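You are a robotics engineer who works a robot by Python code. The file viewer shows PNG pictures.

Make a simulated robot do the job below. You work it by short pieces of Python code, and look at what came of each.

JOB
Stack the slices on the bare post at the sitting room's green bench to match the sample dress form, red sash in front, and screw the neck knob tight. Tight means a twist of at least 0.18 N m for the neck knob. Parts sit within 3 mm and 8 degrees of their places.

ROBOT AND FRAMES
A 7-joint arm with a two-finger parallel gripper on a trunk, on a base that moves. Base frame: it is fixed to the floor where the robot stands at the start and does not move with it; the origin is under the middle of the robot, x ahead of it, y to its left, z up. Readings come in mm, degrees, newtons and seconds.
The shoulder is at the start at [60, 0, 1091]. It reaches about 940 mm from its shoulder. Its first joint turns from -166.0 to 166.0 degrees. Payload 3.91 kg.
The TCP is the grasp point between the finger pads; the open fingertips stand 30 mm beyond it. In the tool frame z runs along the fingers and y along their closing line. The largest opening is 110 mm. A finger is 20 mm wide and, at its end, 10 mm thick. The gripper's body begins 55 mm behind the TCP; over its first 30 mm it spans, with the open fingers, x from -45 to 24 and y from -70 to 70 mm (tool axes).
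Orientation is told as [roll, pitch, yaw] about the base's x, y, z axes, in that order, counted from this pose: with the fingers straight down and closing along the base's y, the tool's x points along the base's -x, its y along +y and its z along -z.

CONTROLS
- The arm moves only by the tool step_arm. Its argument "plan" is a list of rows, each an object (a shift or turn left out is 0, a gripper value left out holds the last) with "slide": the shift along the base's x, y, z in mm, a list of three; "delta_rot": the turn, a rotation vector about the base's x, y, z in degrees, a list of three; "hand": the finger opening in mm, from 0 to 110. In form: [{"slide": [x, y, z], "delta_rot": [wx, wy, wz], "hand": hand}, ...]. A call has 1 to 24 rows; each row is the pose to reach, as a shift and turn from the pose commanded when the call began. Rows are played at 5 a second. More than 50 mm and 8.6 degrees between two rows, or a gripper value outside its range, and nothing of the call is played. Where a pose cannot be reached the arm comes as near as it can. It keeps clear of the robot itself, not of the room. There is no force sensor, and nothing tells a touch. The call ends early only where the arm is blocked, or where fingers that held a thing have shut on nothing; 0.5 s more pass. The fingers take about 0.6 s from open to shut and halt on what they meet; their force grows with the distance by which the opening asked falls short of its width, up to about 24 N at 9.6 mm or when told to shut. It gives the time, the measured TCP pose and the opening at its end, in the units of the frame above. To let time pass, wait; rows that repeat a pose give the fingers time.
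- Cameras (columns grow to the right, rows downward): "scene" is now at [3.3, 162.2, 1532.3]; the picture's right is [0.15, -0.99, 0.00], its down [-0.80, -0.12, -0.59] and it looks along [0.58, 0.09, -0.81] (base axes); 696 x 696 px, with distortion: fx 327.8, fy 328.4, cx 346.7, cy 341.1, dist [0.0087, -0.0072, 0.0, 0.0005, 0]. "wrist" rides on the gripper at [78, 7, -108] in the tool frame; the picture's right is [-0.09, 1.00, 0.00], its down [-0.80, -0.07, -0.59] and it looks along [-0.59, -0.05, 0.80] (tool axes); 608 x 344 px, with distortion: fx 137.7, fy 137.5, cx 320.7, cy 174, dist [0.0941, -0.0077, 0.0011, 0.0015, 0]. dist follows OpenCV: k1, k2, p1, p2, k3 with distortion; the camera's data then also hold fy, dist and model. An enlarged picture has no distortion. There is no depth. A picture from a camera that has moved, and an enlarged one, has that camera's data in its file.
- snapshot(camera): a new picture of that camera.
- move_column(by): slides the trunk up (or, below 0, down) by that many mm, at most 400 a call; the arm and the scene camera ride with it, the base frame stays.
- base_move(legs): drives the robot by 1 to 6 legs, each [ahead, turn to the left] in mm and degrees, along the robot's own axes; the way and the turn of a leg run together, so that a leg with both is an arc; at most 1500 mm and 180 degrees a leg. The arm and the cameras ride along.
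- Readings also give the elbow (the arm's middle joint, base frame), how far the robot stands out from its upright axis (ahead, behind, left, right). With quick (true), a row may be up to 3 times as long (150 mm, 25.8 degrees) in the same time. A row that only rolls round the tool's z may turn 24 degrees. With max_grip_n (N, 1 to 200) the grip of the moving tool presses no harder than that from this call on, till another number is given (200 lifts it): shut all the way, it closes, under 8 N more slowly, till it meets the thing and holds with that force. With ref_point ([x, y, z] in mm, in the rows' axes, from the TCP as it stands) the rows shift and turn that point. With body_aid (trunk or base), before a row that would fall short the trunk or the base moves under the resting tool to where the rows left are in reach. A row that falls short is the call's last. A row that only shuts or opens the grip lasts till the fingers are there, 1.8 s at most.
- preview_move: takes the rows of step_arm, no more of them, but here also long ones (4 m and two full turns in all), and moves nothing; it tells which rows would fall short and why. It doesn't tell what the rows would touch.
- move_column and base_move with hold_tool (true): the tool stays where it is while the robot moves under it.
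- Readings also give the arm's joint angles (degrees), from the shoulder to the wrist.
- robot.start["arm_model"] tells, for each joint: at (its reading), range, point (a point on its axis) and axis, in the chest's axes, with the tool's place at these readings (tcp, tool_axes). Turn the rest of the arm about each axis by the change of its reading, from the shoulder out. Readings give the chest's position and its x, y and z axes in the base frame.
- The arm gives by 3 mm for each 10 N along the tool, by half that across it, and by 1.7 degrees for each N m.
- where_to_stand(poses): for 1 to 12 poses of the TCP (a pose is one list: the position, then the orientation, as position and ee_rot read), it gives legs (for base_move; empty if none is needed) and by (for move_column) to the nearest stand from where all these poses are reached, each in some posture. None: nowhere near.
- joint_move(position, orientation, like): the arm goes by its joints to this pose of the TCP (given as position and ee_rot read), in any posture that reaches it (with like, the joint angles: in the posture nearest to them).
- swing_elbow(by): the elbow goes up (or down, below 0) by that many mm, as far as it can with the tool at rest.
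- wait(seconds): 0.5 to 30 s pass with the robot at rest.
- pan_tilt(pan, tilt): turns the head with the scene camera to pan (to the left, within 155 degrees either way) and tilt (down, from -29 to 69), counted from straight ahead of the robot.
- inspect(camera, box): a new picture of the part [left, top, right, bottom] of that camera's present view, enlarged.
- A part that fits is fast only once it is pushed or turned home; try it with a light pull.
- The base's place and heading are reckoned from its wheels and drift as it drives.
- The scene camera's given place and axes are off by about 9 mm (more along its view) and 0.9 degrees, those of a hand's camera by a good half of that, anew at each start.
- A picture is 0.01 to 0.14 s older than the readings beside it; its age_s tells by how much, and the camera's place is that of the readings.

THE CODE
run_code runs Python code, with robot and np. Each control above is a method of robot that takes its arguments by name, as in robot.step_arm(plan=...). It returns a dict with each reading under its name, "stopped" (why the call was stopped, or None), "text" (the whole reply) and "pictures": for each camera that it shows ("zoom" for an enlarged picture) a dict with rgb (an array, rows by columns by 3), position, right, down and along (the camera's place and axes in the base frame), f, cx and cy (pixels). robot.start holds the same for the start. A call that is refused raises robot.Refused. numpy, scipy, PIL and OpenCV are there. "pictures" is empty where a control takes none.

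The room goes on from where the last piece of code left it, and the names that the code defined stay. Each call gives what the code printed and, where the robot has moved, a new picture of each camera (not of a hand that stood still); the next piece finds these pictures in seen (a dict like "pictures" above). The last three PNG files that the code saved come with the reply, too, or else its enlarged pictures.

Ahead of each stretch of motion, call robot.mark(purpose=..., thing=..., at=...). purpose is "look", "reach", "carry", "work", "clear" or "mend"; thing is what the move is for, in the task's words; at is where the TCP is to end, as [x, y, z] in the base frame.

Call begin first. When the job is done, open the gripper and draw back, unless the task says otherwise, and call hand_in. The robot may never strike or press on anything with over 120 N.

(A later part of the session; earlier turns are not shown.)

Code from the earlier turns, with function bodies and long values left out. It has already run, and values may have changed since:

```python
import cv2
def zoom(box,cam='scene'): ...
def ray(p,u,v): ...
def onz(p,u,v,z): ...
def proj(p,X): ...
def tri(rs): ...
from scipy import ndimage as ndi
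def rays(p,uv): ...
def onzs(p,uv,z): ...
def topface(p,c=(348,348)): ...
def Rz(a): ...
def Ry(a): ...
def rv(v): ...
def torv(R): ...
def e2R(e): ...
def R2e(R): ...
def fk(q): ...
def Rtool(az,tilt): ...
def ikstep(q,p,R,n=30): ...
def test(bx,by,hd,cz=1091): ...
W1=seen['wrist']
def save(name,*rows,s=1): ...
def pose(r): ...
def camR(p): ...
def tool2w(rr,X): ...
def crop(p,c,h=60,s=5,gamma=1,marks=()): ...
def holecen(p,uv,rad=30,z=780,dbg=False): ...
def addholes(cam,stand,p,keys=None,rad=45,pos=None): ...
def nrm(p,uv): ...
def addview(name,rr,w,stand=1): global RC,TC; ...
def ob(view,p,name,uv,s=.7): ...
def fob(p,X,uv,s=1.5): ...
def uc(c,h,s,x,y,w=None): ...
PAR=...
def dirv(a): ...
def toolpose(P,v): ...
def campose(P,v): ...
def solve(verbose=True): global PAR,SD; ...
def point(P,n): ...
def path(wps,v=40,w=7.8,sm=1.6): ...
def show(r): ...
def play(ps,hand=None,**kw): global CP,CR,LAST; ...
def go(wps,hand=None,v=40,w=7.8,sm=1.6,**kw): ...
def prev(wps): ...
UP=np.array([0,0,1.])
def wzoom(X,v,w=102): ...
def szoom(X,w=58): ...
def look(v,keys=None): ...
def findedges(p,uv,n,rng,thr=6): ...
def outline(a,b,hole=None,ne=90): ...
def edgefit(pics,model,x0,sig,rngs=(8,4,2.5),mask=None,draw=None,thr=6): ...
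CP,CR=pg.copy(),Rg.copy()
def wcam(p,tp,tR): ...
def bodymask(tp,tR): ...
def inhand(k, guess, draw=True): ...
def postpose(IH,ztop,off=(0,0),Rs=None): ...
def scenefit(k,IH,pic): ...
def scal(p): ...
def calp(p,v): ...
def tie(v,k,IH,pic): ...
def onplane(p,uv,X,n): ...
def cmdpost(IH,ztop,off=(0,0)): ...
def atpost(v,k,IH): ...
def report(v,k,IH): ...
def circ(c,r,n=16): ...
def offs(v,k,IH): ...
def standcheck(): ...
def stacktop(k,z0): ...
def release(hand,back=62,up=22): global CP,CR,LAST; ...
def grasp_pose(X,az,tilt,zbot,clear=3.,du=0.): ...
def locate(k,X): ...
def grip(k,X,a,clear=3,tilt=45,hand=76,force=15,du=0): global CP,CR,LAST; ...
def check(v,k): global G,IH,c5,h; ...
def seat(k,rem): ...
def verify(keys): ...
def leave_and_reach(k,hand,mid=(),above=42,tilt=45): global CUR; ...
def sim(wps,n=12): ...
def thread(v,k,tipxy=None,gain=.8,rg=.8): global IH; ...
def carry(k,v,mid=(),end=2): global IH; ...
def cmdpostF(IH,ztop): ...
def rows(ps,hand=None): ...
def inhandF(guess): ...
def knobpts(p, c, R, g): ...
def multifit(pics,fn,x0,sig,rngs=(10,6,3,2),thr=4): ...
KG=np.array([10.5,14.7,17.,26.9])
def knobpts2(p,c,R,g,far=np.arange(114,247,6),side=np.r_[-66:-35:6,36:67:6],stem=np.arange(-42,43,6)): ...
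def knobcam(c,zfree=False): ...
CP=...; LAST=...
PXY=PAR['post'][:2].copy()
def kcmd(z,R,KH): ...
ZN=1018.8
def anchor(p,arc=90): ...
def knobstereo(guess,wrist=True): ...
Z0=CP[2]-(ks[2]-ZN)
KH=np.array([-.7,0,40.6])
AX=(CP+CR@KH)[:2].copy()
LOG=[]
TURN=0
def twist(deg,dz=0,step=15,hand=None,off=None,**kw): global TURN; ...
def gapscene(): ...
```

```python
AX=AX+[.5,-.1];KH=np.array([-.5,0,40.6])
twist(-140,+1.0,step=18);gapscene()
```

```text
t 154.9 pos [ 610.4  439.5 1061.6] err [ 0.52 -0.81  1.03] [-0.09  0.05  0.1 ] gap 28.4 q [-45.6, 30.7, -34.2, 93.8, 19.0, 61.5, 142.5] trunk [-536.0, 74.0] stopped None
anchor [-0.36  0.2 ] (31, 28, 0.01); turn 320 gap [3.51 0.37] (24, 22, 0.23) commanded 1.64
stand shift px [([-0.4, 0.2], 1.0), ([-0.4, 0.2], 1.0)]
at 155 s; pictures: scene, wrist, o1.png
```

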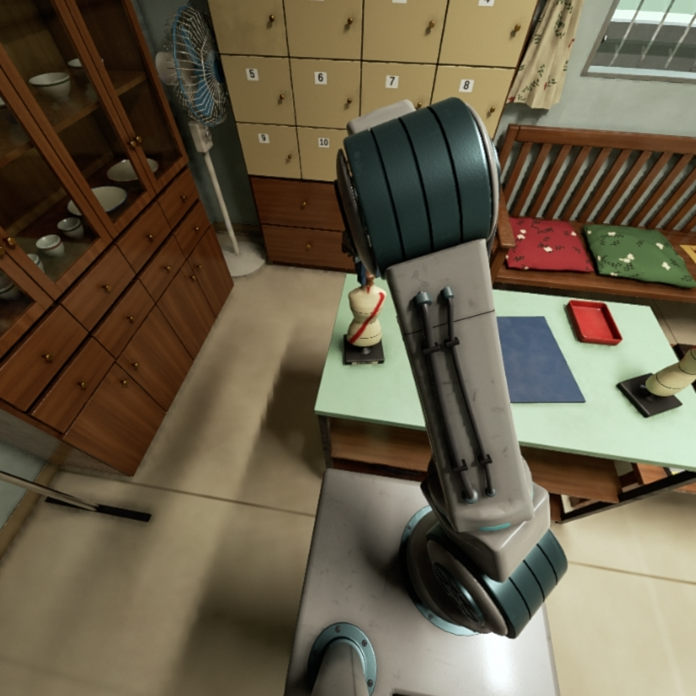

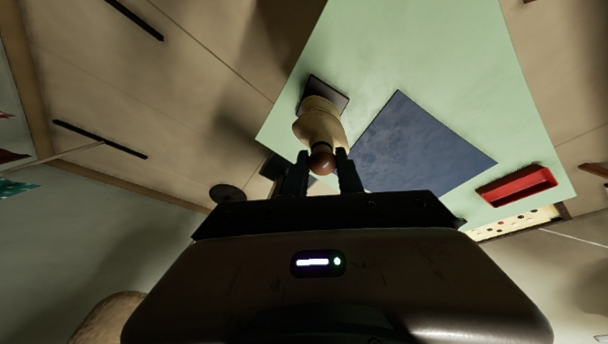

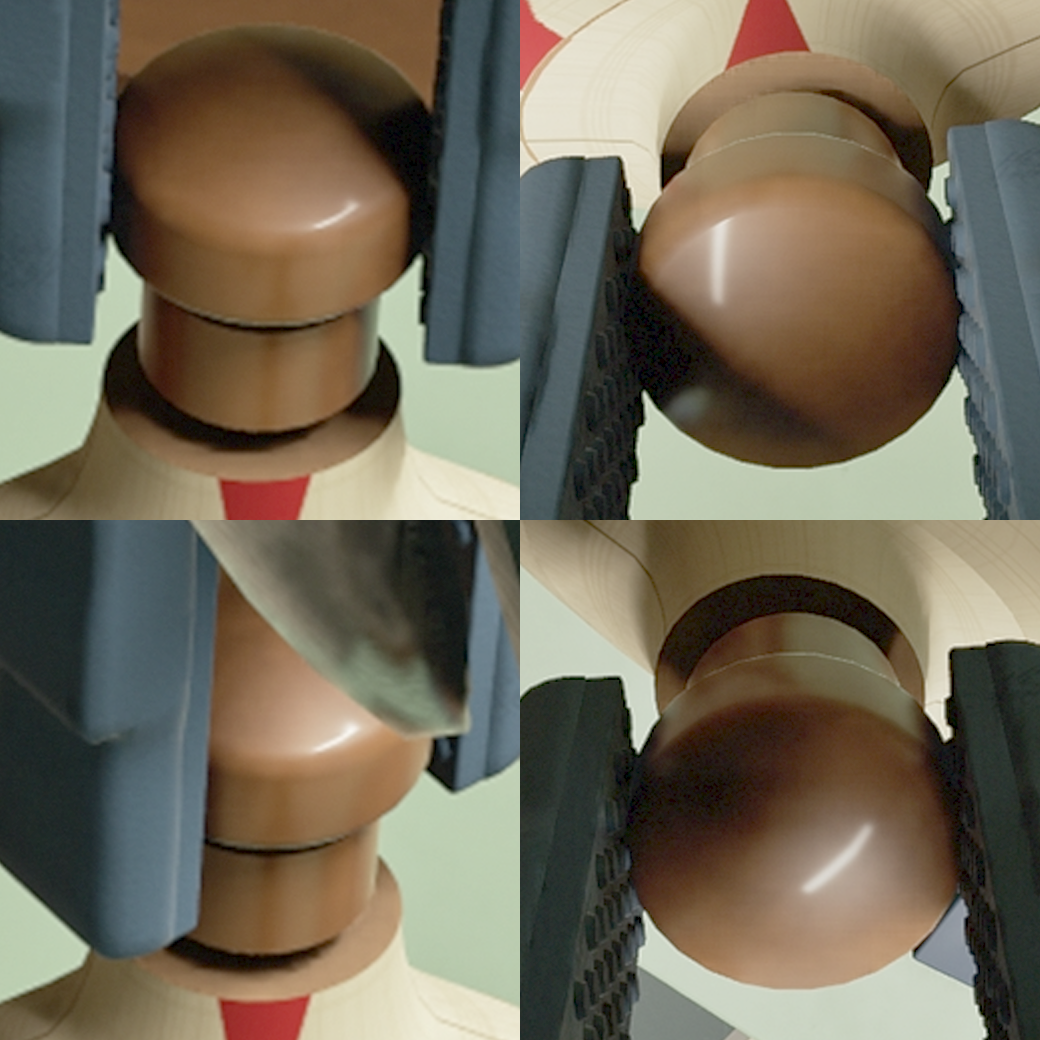

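```python
def rewind(deg=320,force=15,dz=0):
    global KH,AX,CP,LAST
    play([(CP.copy(),CR.copy())],42)
    twist(deg,dz,step=23,hand=42,off=np.zeros(3))
    kc,im,_=knobcam(np.r_[CP[:2],ZN+LOG[-1]['gap']-1],True);o=CR.T@(kc-CP)
    if abs(o[0])>2.5 or abs(o[1])>2.5: save('o2.png',[im]);raise RuntimeError('off centre')
    d=CR[:,1]*o[1]*.7;ps=[(CP+d,CR)]
    LAST=robot.step_arm(plan=(rows(ps,36) if abs(o[1])>.45 else [])+(rows(ps,0) if abs(o[1])>.45 else [dict(hand=0)]),max_grip_n=force)
    if abs(o[1])>.45:CP=CP+d
    show(LAST);kc,im,_=knobcam(kc,True);KH=CR.T@(kc-CP);KH[1]=0;AX=.5*AX+.5*(CP+CR@KH)[:2];print('axis',AX,'KH',KH)
rewind()
twist(-320,-.9,step=20);gapscene()
```

```text
t 155.4 pos [ 607.9  441.2 1060.3] err [-1.98  0.89 -0.27] [-0.09  0.05 -0.  ] gap 42.3 q [-45.7, 30.7, -34.2, 93.9, 19.0, 61.4, 142.6] trunk [-536.0, 74.0] stopped None
t 158.8 pos [ 610.4  439.7 1060.3] err [ 0.75 -0.17 -0.27] [-0.22  0.02  0.1 ] gap 42.3 q [3.8, 30.6, 34.4, 93.9, -19.2, 61.5, -147.3] trunk [-536.0, 74.0] stopped None
knob foot [ 609.67  439.79 1021.2 ] tool [-0.01  0.08 39.37] (47, 46, 0.31)
t 159.9 pos [ 610.4  439.9 1060.3] err [ 0.75  0.03 -0.27] [-0.13  0.06  0.  ] gap 28.6 q [3.8, 30.7, 34.4, 93.9, -19.1, 61.5, -147.2] trunk [-536.0, 74.0] stopped None
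knob foot [ 609.7   439.76 1021.05] tool [ 0.01  0.12 39.52] (46, 45, 0.26)
axis [609.65 439.87] KH [ 0.01  0.   39.52]
t 163.7 pos [ 609.3  439.7 1059.6] err [-0.35 -0.17 -0.07] [-0.22  0.01 -0.2 ] gap 28.6 q [-45.9, 30.9, -34.6, 93.9, 19.3, 61.5, 142.5] trunk [-536.0, 74.0] stopped None
anchor [0.1  0.31] (28, 26, 0.15); turn 640 gap [2.18 0.45] (23, 22, 0.32) commanded 0.74
stand shift px [([-0.4, 0.4], 1.0), ([-0.4, 0.4], 1.0)]
at 164 s; pictures: scene, wrist, o1.png
```

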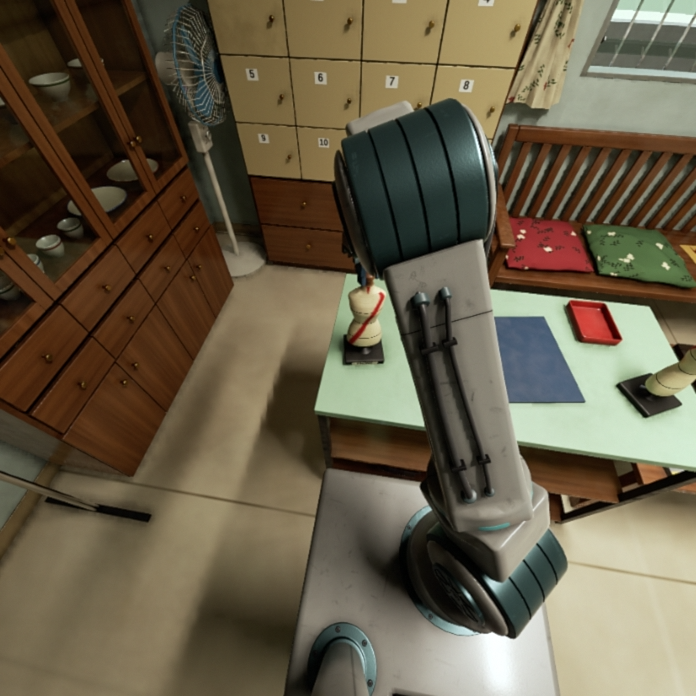

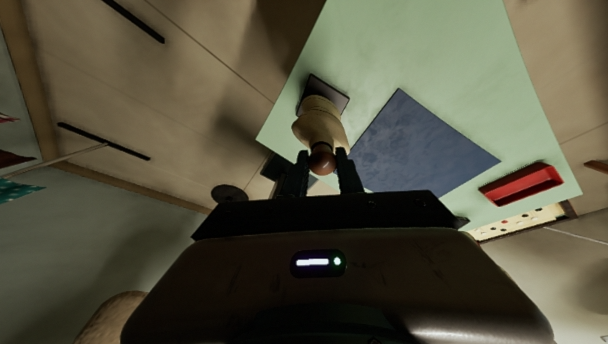

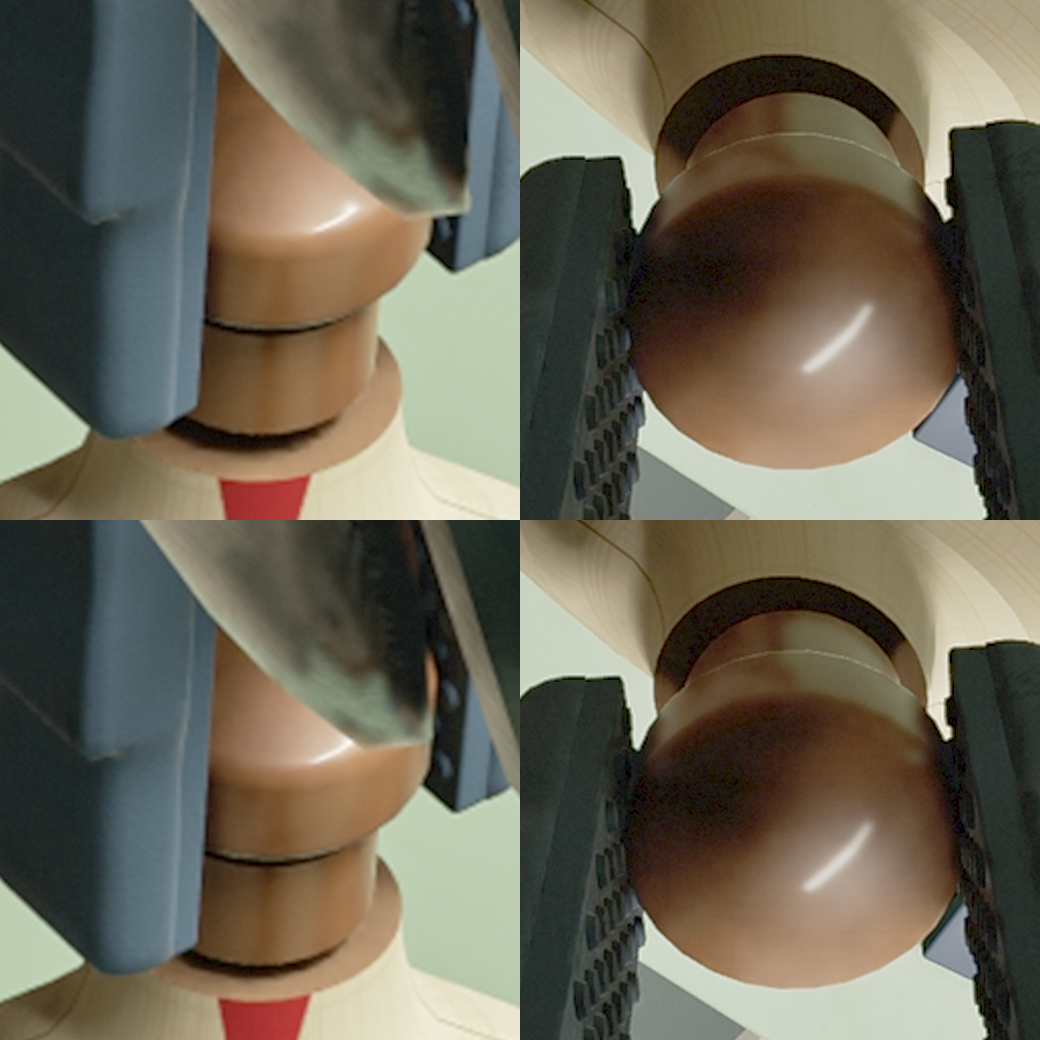

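```python
def topmap(p,c,R,n=300,rad=15):
    g=np.linspace(-rad,rad,n);X,Y=np.meshgrid(g,g);r2=np.minimum((X**2+Y**2)/14.7**2,1)
    P=np.stack([X.ravel(),Y.ravel(),(27.5+3*(1-r2)).ravel()],1)@R.T+c
    uv=proj(p,P).reshape(n,n,2).astype(np.float32);im=cv2.remap(p['rgb'].astype(np.float32),uv[...,0],uv[...,1],cv2.INTER_LINEAR)
    a=np.log(im[...,0]+.5*im[...,1]+15);hp=cv2.GaussianBlur(a,(0,0),2)-cv2.GaussianBlur(a,(0,0),6)
    return np.repeat(np.clip(128+hp*6000,0,255).astype(np.uint8)[...,None],3,2)*(r2<.9)[...,None].astype(np.uint8)
def maps(l):
    az=np.degrees(np.arctan2(l['CR'][1,0],l['CR'][0,0]));R=Rz(az)
    return [topmap(l['G'],np.r_[PXY,ZN+l['gap']-.6],R),topmap(wcam(l['w'],l['CP'],l['CR']),l['CP']-40*UP,R)]
mm=[maps(l) for l in LOG];save('o1.png',[m[0] for m in mm],[m[1] for m in mm])
G0=LOG[0]['G'];c=np.r_[PXY,ZN+8];a0=np.degrees(np.arctan2(*(G0['position'][:2]-PXY)[::-1]))
def fn(p,x):
    zs=np.arange(-1,4,.5);P=[c+z*UP+(s*x[0]+x[1])*dirv(a0+90) for s in(-1,1) for z in zs+2];return np.array(P),np.tile(UP,(len(P),1))
print(multifit([G0],fn,[10.3,.3],np.array([1,1.]),rngs=(5,3,2))[:3])
```

```text
(array([10.99,  0.27]), array([0.04, 0.04]), (17, 16, 0.15))
at 164 s; pictures: o1.png
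```

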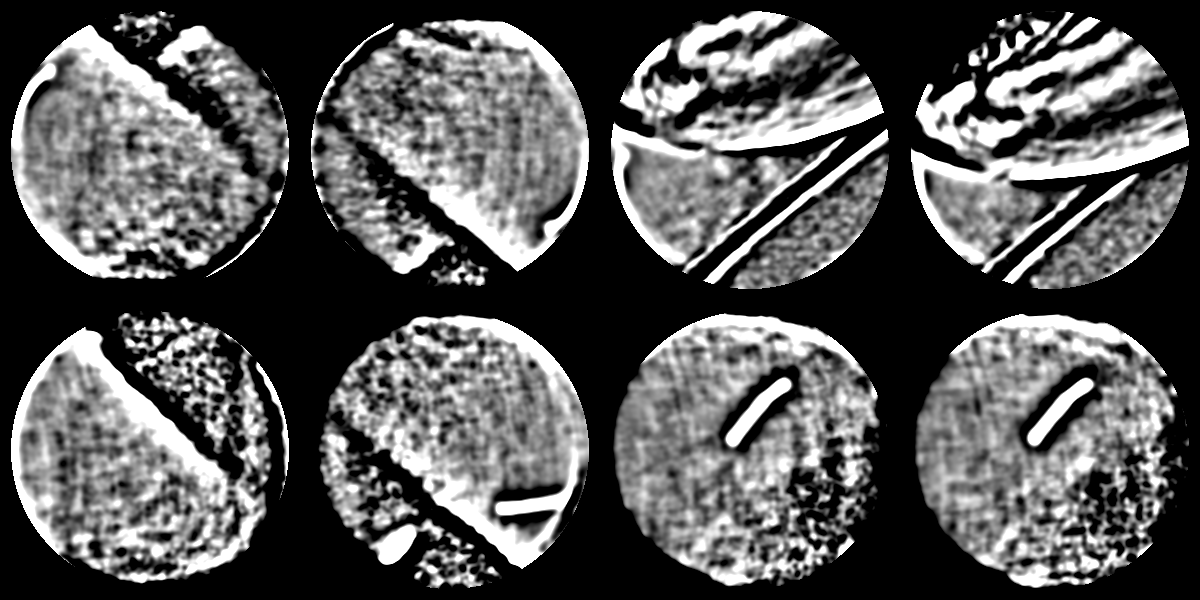

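```python
rewind()
def avgzoom(box,cam,n=12):
    zs=[zoom(box,cam) for _ in range(n)];q=dict(zs[0]);a=np.array([z['rgb'] for z in zs],np.float32);q['rgbf']=a.mean(0);q['rgb']=a.mean(0).round().astype(np.uint8);q['sd']=a.std(0).mean();return q
def grain():
    u,t=proj(wcam(W1,CP,CR),CP-16*UP)[0];w=avgzoom([int(u-51),int(t-29),int(u+51),int(t+29)],'wrist',24);w['rgb']=w['rgbf']
    az=np.degrees(np.arctan2(CR[1,0],CR[0,0]));print('noise',w['sd']);return topmap(wcam(w,CP,CR),CP+CR@KH,Rz(az))
GR=[grain()]
twist(-180,-.75,step=20);gapscene();GR.append(grain())
save('o2.png',GR,s=2)
```

```text
t 164.6 pos [ 608.6  440.5 1060.1] err [-1.05  0.63  0.43] [-0.22  0.01 -0.1 ] gap 42.8 q [-45.9, 30.9, -34.6, 93.9, 19.3, 61.5, 142.6] trunk [-536.0, 74.0] stopped None
t 167.9 pos [ 609.1  441.2 1058.4] err [-0.55  1.33 -1.27] [-0.22  0.02  0.1 ] gap 42.8 q [3.5, 30.7, 34.3, 94.0, -19.3, 61.4, -147.1] trunk [-536.0, 74.0] stopped None
knob foot [ 610.66  439.25 1021.29] tool [ 0.7   0.96 38.37] (48, 47, 0.26)
t 168.9 pos [ 609.6  440.7 1058.8] err [-0.3   1.45 -0.87] [-0.22  0.02  0.1 ] gap 28.8 q [3.6, 30.7, 34.2, 94.0, -19.3, 61.5, -147.2] trunk [-536.0, 74.0] stopped None
knob foot [ 610.09  439.2  1020.8 ] tool [ 0.16  0.12 38.87] (47, 46, 0.26)
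axis [609.85 439.59] KH [ 0.16  0.   38.87]
noise 3.274017
t 171.3 pos [ 610.2  439.6 1058.3] err [ 0.21 -0.05 -0.62] [ 0.19  0.07 -0.  ] gap 28.7 q [-23.5, 27.1, -3.5, 94.0, 1.9, 59.0, 16.2] trunk [-536.0, 74.0] stopped None
anchor [ 0.31 -0.01] (35, 35, 0.02); turn 820 gap [1.61 0.21] (30, 25, 0.25) commanded -0.01
stand shift px [([0.8, 0.2], 1.0), ([0.8, 0.2], 1.0)]
noise 3.8153331
at 171 s; pictures: scene, wrist, o1.png, o2.png
```

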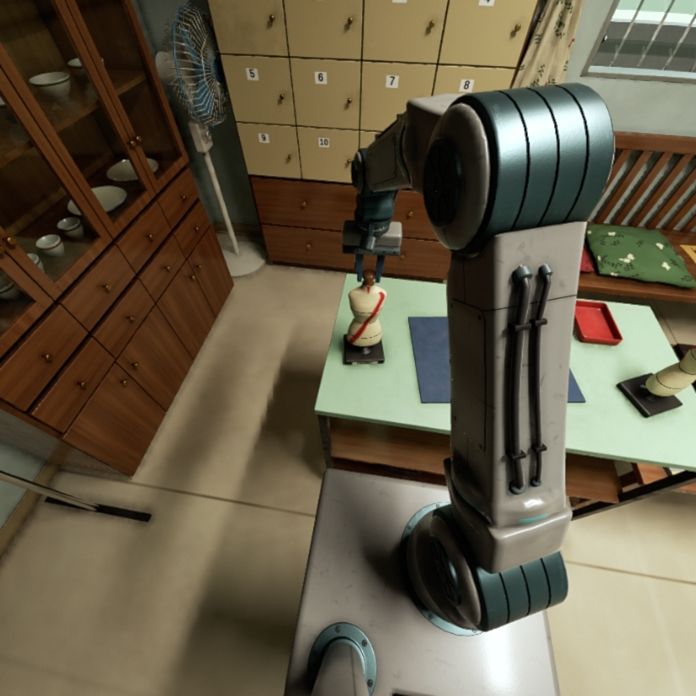

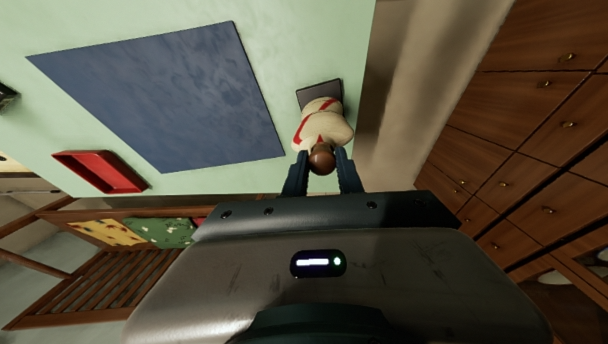

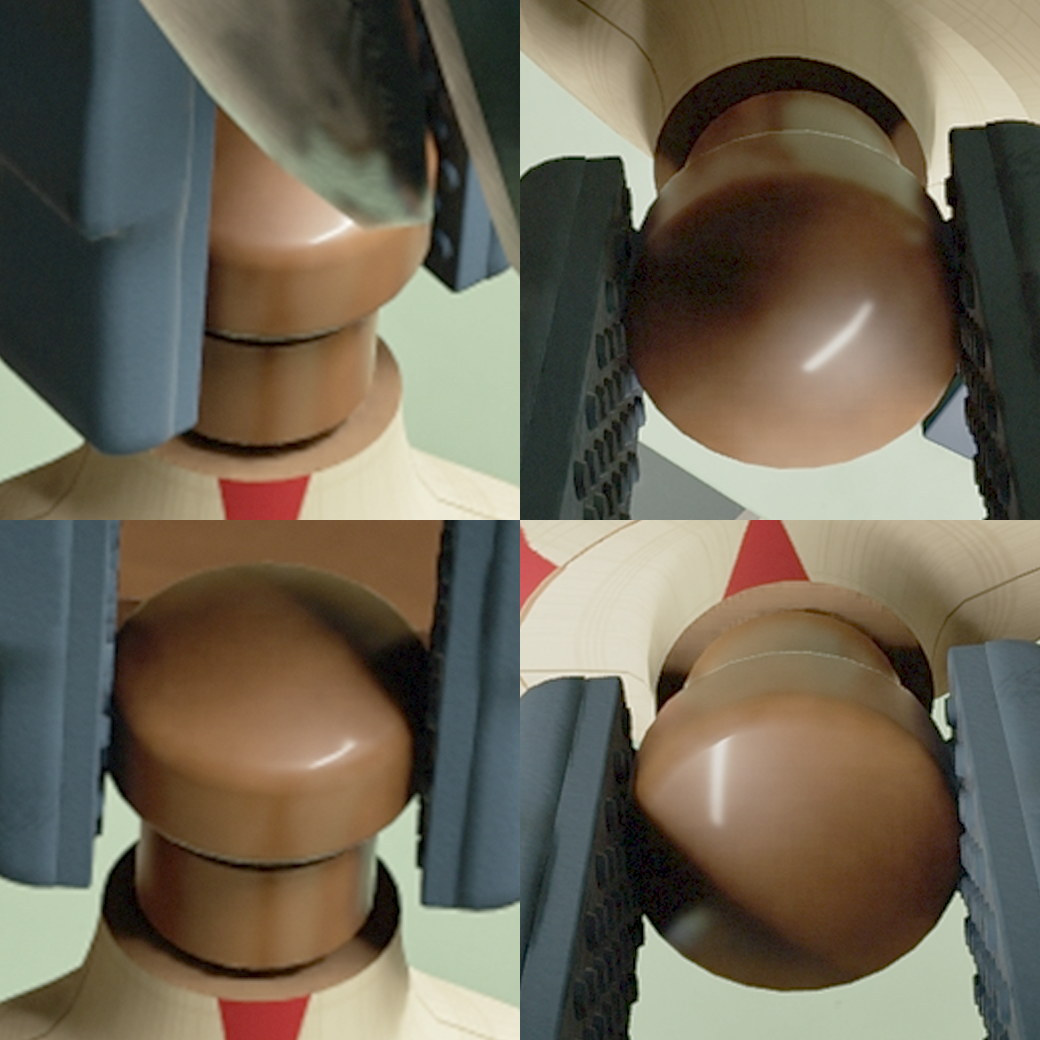

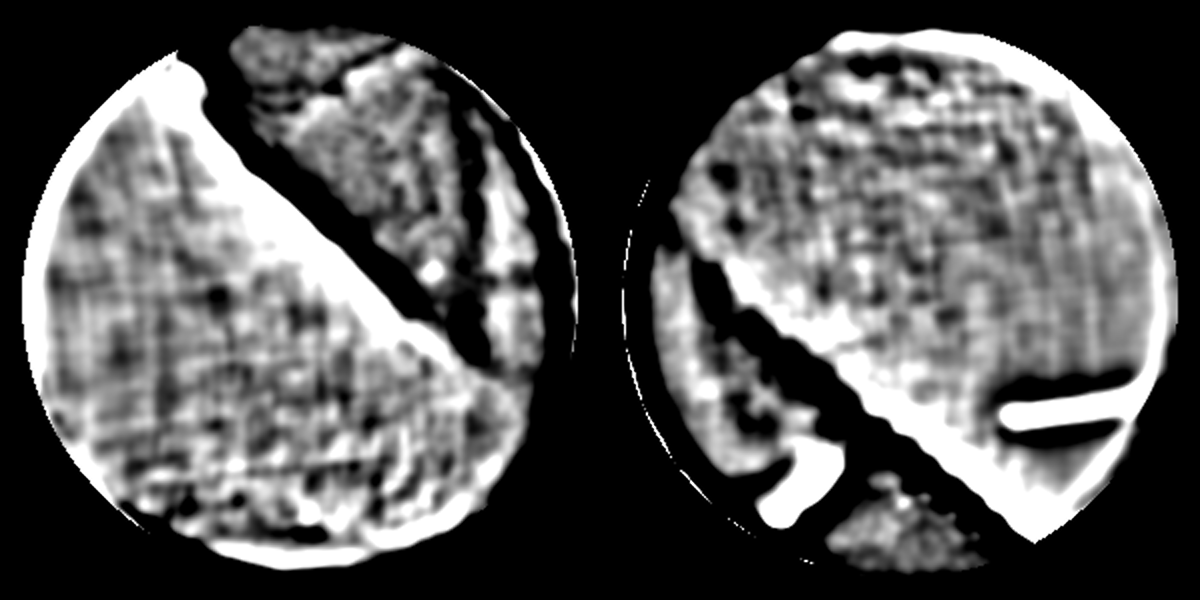

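```python
twist(-140,-.5,step=16);gapscene()
```

```text
t 173.6 pos [ 608.3  440.1 1057.8] err [-1.47  0.65 -0.62] [ 0.   0.  -0.4] gap 28.7 q [-46.2, 30.9, -35.1, 94.2, 19.7, 61.2, 142.3] trunk [-536.0, 74.0] stopped None
anchor [-0.    0.59] (24, 24, 0.14); turn 960 gap [-0.04 -0.04] (25, 24, 0.25) commanded -0.51
stand shift px [([-1.4, -0.2], 1.0), ([-1.2, -0.2], 1.0)]
at 174 s; pictures: scene, wrist, o1.png
```

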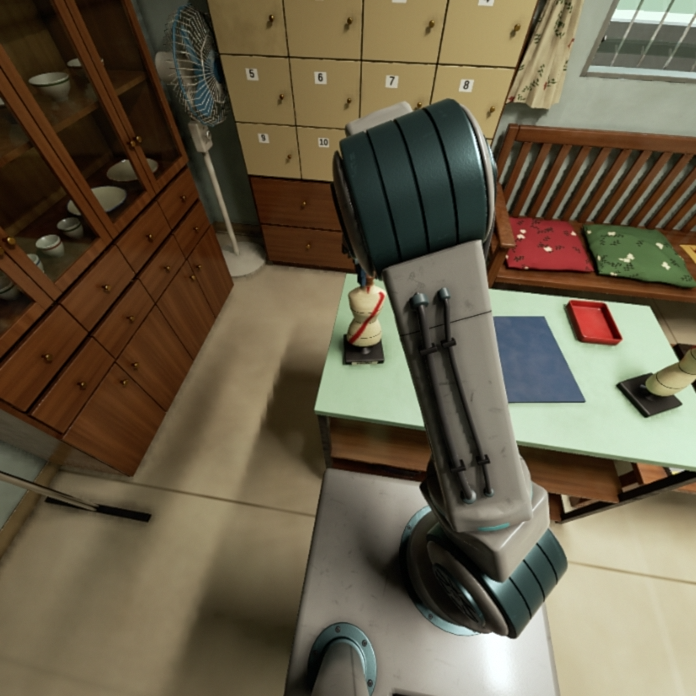

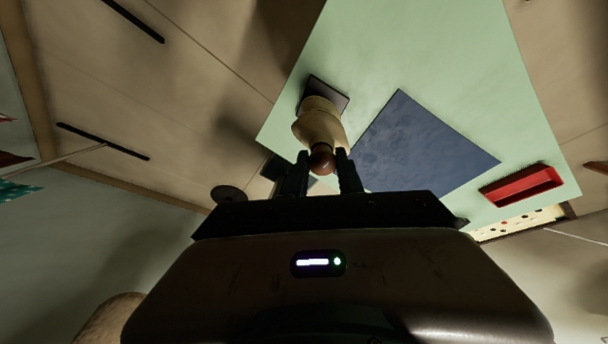

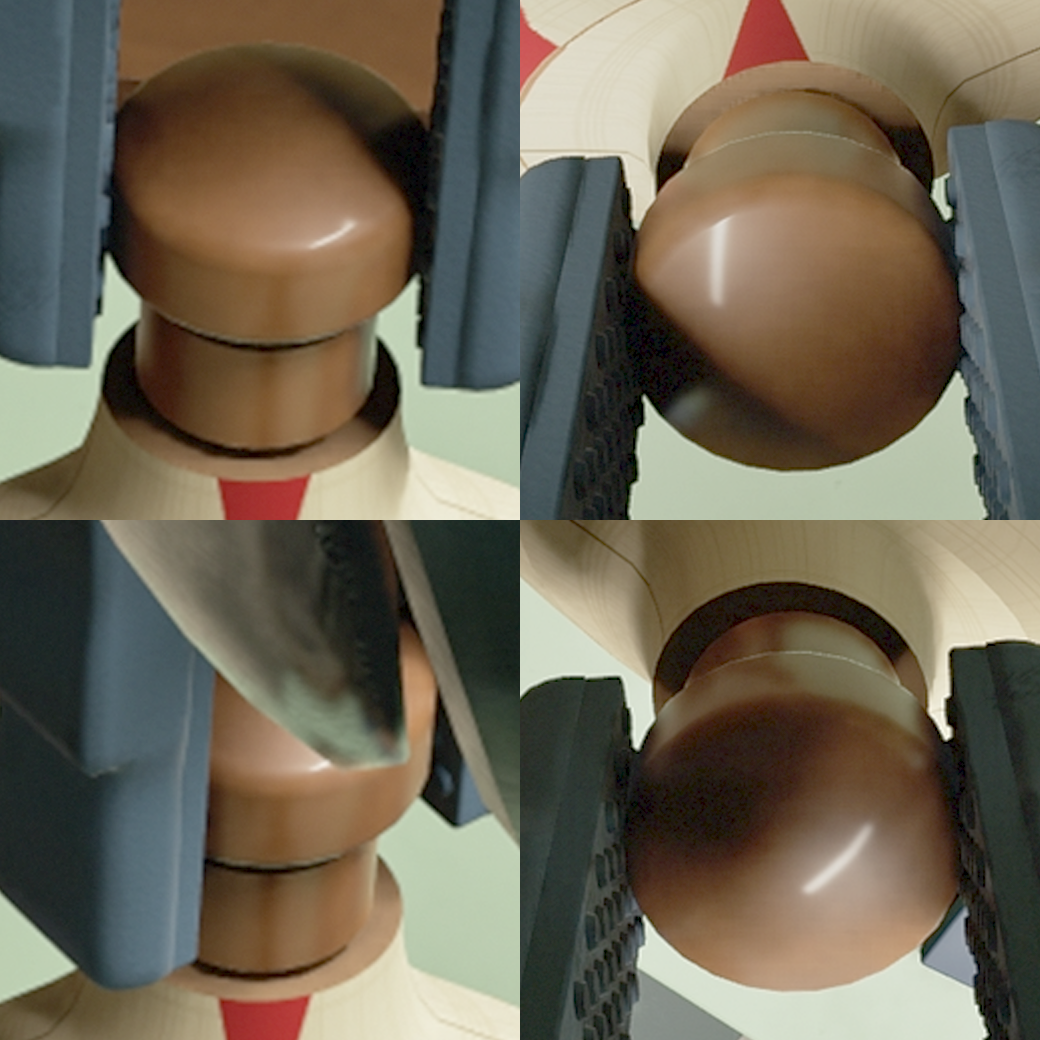

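```python
def profile(G):
    a0=np.degrees(np.arctan2(*(G['position'][:2]-PXY)[::-1]));zs=np.arange(-3,24,.02);out=[]
    for r,aa in ((14.9,np.arange(-14,15,2)),(13.06,np.arange(2,17,1))):
        P=np.array([[np.r_[PXY,ZN+z]+r*dirv(a0+a) for a in aa] for z in zs]);uv=proj(G,P.reshape(-1,3)).reshape(len(zs),-1,2).astype(np.float32)
        out.append(ndi.gaussian_filter1d(cv2.remap(G['rgb'][...,1].astype(np.float32),uv[...,0],uv[...,1],cv2.INTER_CUBIC).mean(1),8,order=1))
    k=(zs>13);zg=zs[k][out[0][k].argmax()];k=np.abs(zs)<1.2;zr=zs[k][out[1][k].argmax()];return round(zg-zr,2)
print([(l['turn'],profile(l['G'])) for l in LOG])
def yawerr():
    # true tool turn from the mat's edges in the wrist picture, relative to the command
    w=robot.snapshot(camera='wrist')['pictures']['wrist'];p=wcam(w,np.r_[PXY,CP[2]],CR);C=[point(PAR,n) for n in ('mNL','mFL','mFR','mNR')];P=[];T=[]
    for i in range(4):
        a,b=C[i],C[(i+1)%4]
        for s in np.linspace(.03,.97,70):P.append(a+(b-a)*s);T.append((b-a)/np.linalg.norm(b-a))
    P=np.array(P);T=np.array(T);uv=proj(p,P);k=(uv[:,1]<185)&(np.abs(uv[:,0]-322)>48)&(uv[:,1]>3);P=P[k];T=T[k];c=np.r_[PXY,1040]
    if k.sum()<40:print('mat not seen');return
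    x,sd,qq,ims=edgefit([p],lambda x:((P-c)@rv(x)+c,T@rv(x)),np.zeros(3),np.array([1,1,3.]),rngs=(4,2,1.5))
    print('tool rot err from mat',x,qq,'reading',torv(pose(LAST)[1]@CR.T)[2].round(2),'camera data',torv(camR(w)@RC.T@CR.T)[2].round(2));return x
YE={62:yawerr()}
LOG[-1]['gap']=1.1
rewind();YE[22]=yawerr();gapscene();print(profile(LOG[-1]['G']))
```

```text
[(0, np.float64(21.28)), (180, np.float64(20.82)), (320, np.float64(20.42)), (640, np.float64(19.16)), (820, np.float64(18.64)), (960, np.float64(18.22))]
tool rot err from mat [-0.18 -0.03  0.15] (114, 96, 0.21) reading -0.4 camera data -0.28
t 174.1 pos [ 608.3  440.7 1058.8] err [-1.47  1.25  0.38] [-0.09  0.05  0.3 ] gap 41.7 q [-46.2, 30.9, -34.9, 94.1, 19.6, 61.2, 142.0] trunk [-536.0, 74.0] stopped None
t 177.5 pos [ 609.5  438.9 1057.7] err [-0.35 -0.69 -0.72] [-0.19 -0.07  0.  ] gap 41.7 q [3.9, 30.8, 34.6, 94.3, -19.5, 61.2, -146.9] trunk [-536.0, 74.0] stopped None
knob foot [ 610.09  440.12 1019.66] tool [ 0.42 -0.4  38.75] (48, 46, 0.25)
t 178.9 pos [ 609.6  439.2 1057.7] err [-0.25 -0.39 -0.72] [-0.22  0.02  0.  ] gap 28.6 q [3.9, 30.8, 34.6, 94.2, -19.5, 61.3, -146.8] trunk [-536.0, 74.0] stopped None
knob foot [ 610.39  439.67 1019.71] tool [ 0.53  0.13 38.71] (47, 45, 0.22)
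axis [610.09 439.69] KH [ 0.53  0.   38.71]
tool rot err from mat [-0.4   0.26  0.02] (153, 114, 0.2) reading 0.0 camera data -0.03
anchor [0.12 0.3 ] (35, 35, 0.23); turn 960 gap [ 0.02 -0.27] (25, 22, 0.34) commanded -0.51
stand shift px [([-0.4, 0.2], 1.0), ([-0.4, 0.2], 1.0)]
18.26
at 179 s; pictures: scene, wrist, o1.png
```

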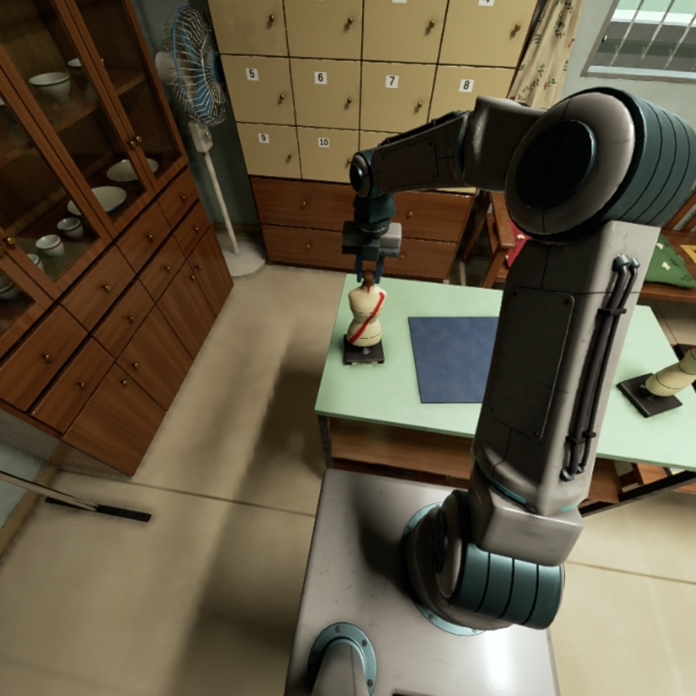

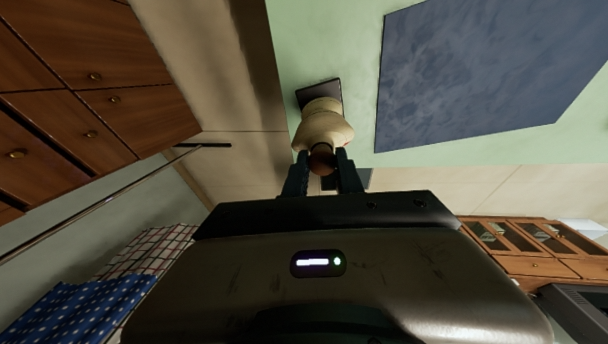

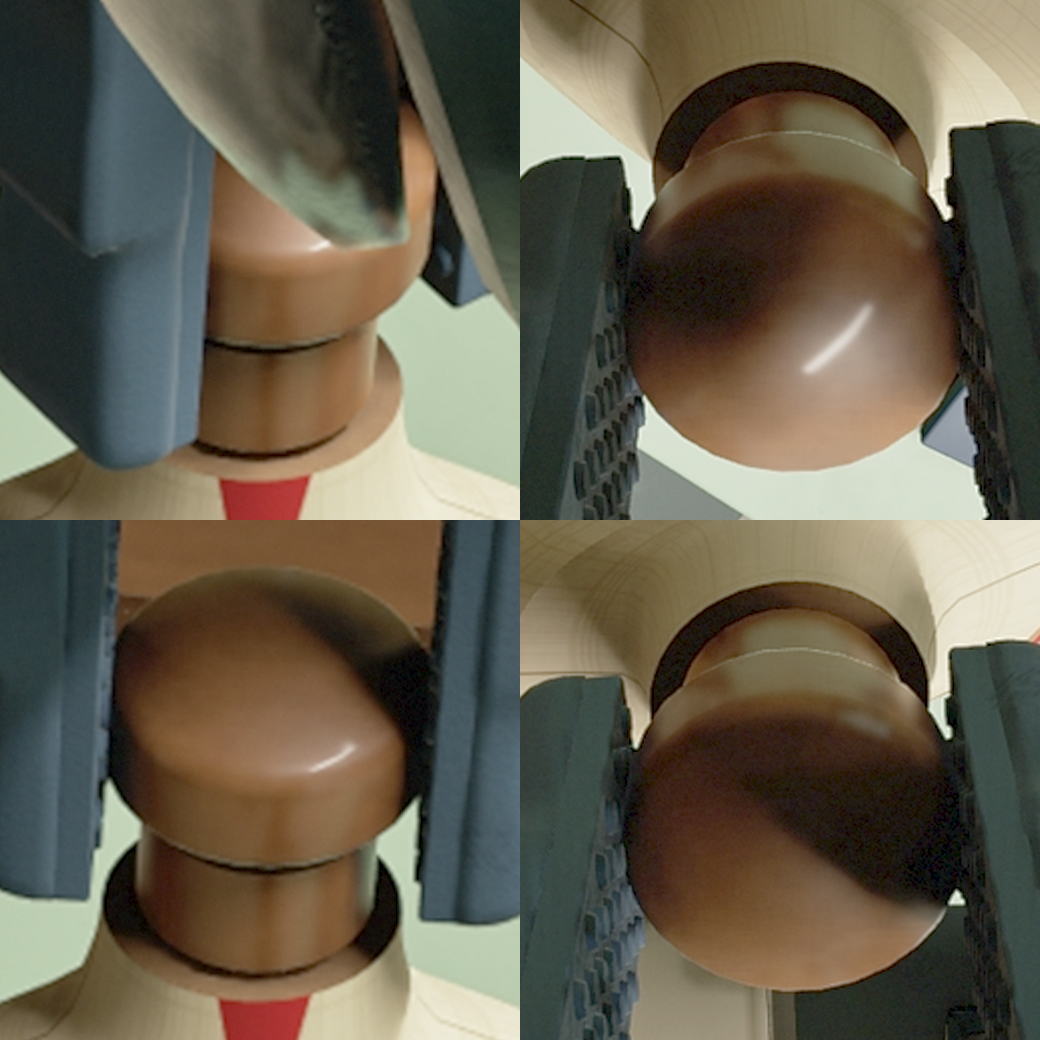

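```python
KH[0]=.35;AX=np.array([609.95,439.7])
twist(-135,-.45,step=15);gapscene();print(profile(LOG[-1]['G']));YE[247]=yawerr()
```

```text
t 181.3 pos [ 609.2  440.4 1057.2] err [-0.89  0.38 -0.77] [ 0.22  0.01 -0.3 ] gap 28.6 q [-16.4, 27.2, 6.0, 94.1, -3.0, 58.8, -24.7] trunk [-536.0, 74.0] stopped None
anchor [0.14 0.28] (27, 25, 0.18); turn 1095 gap [-0.14  0.11] (27, 26, 0.28) commanded -0.96
stand shift px [([-0.4, 0.0], 1.0), ([-0.4, 0.2], 1.0)]
17.9
tool rot err from mat [-0.21 -0.21 -0.23] (87, 87, 0.03) reading -0.3 camera data -0.29
at 181 s; pictures: scene, wrist, o1.png
```

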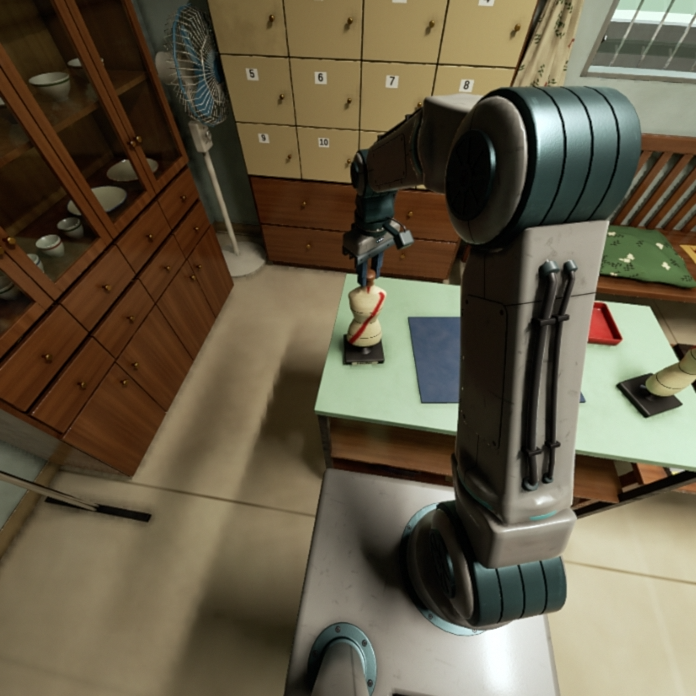

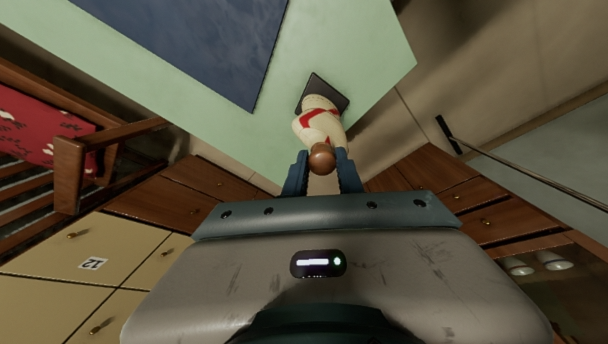

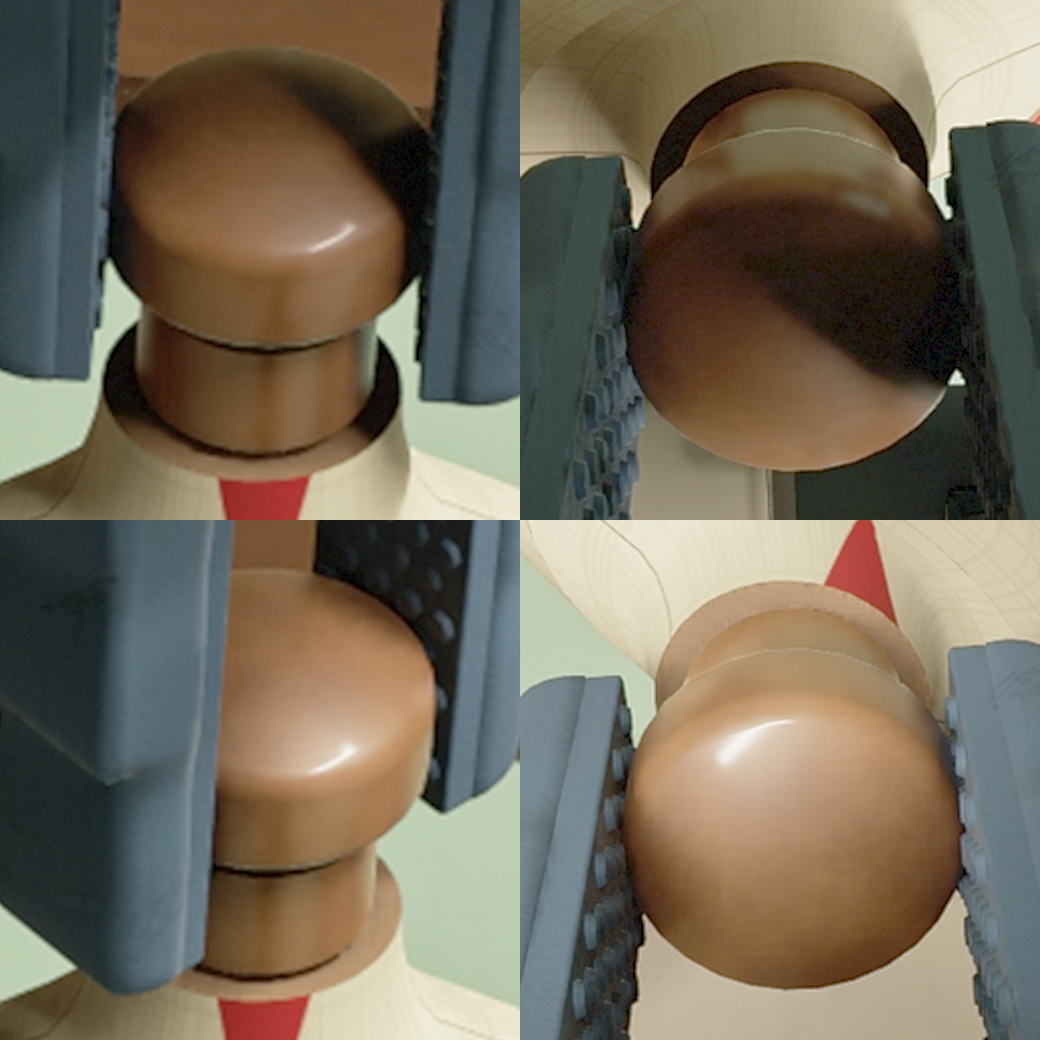

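```python
twist(-45,-.1,step=12);gapscene();print(profile(LOG[-1]['G']));YE[202]=yawerr()
```

```text
t 182.6 pos [ 609.6  440.1 1057.1] err [-0.67  0.27 -0.77] [ 0.04 -0.09 -0.4 ] gap 28.6 q [-23.4, 27.2, -3.3, 94.1, 1.7, 58.8, 16.5] trunk [-536.0, 74.0] stopped None
anchor [0.2  0.16] (35, 35, 0.22); turn 1140 gap [-0.26 -0.09] (27, 23, 0.43) commanded -1.06
stand shift px [([0.4, 0.0], 1.0), ([0.4, 0.2], 1.0)]
17.72
tool rot err from mat [-0.03 -0.22  0.18] (245, 208, 0.22) reading -0.4 camera data -0.39
at 183 s; pictures: scene, wrist, o1.png
```

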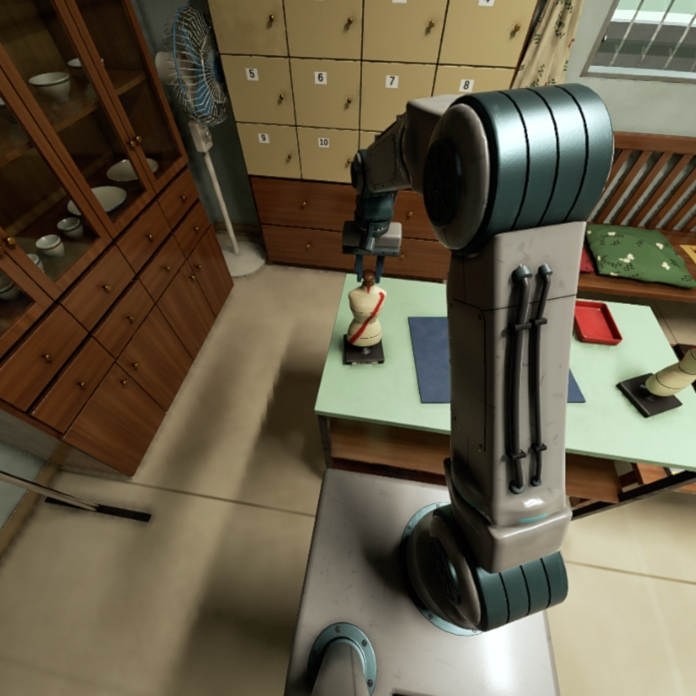

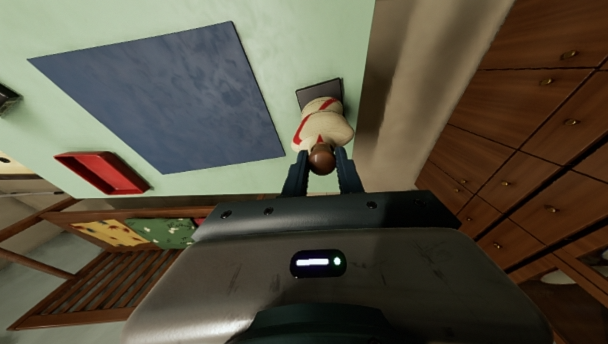

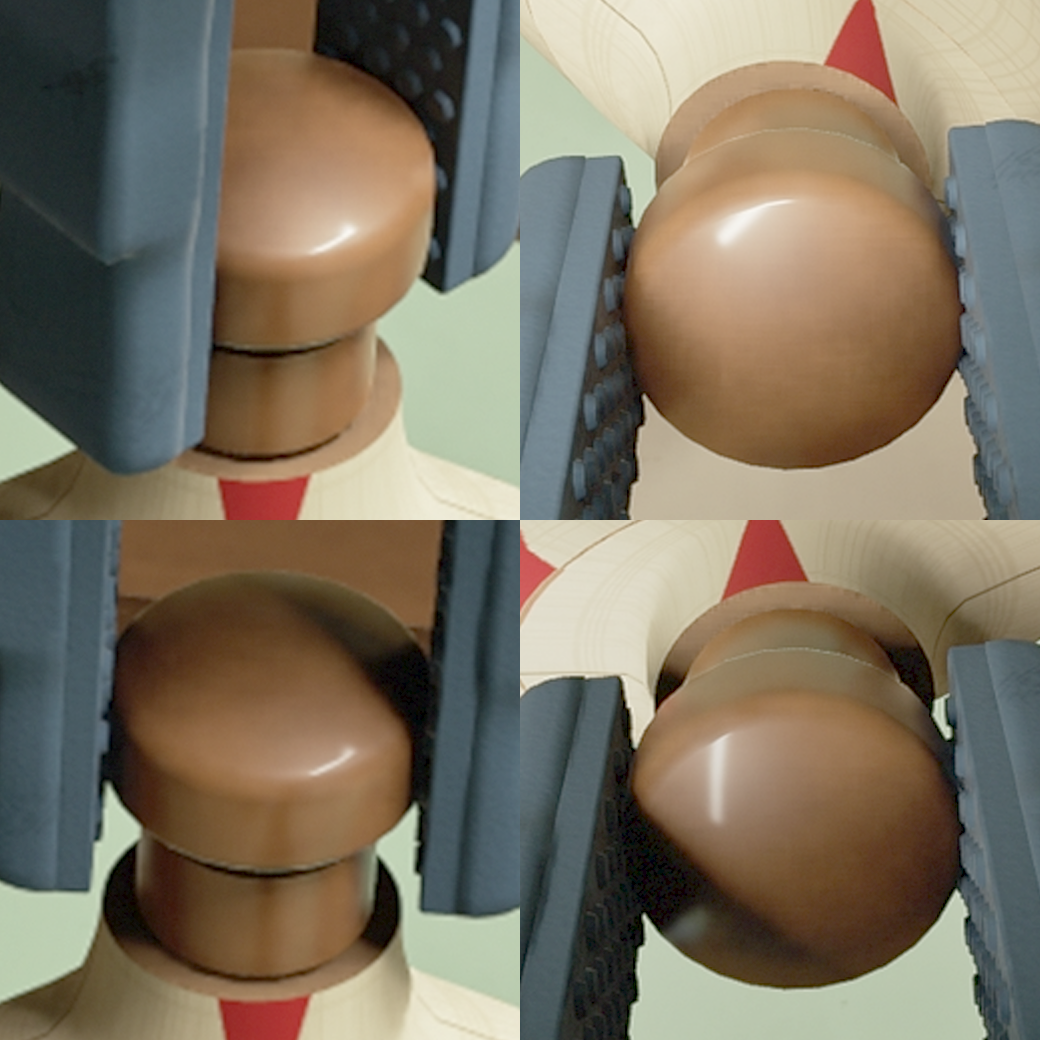

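```python
twist(-140,-.4,step=13);gapscene();print(profile(LOG[-1]['G']));y2=yawerr();print(YE)
def foot(G):
    a0=np.degrees(np.arctan2(*(G['position'][:2]-PXY)[::-1]));return crop(G,proj(G,np.r_[PXY,ZN]+11*dirv(a0))[0],22,6,.7)
save('o2.png',[foot(l['G']) for l in LOG[-6:]])
```

```text
t 185.3 pos [ 608.1  438.6 1057.5] err [-1.69 -0.79  0.03] [-0.22  0.23 -0.2 ] gap 28.6 q [-45.7, 31.0, -34.4, 94.1, 19.4, 61.3, 142.4] trunk [-536.0, 74.0] stopped None
anchor [0.15 0.34] (28, 25, 0.18); turn 1280 gap [-0.37  0.2 ] (26, 25, 0.39) commanded -1.46
stand shift px [([-0.4, -0.2], 1.0), ([-0.4, -0.2], 1.0)]
17.38
tool rot err from mat [-0.21  0.17 -0.03] (112, 96, 0.11) reading -0.2 camera data -0.19
{62: array([-0.18, -0.03,  0.15]), 22: array([-0.4 ,  0.26,  0.02]), 247: array([-0.21, -0.21, -0.23]), 202: array([-0.03, -0.22,  0.18])}
at 185 s; pictures: scene, wrist, o1.png, o2.png
```

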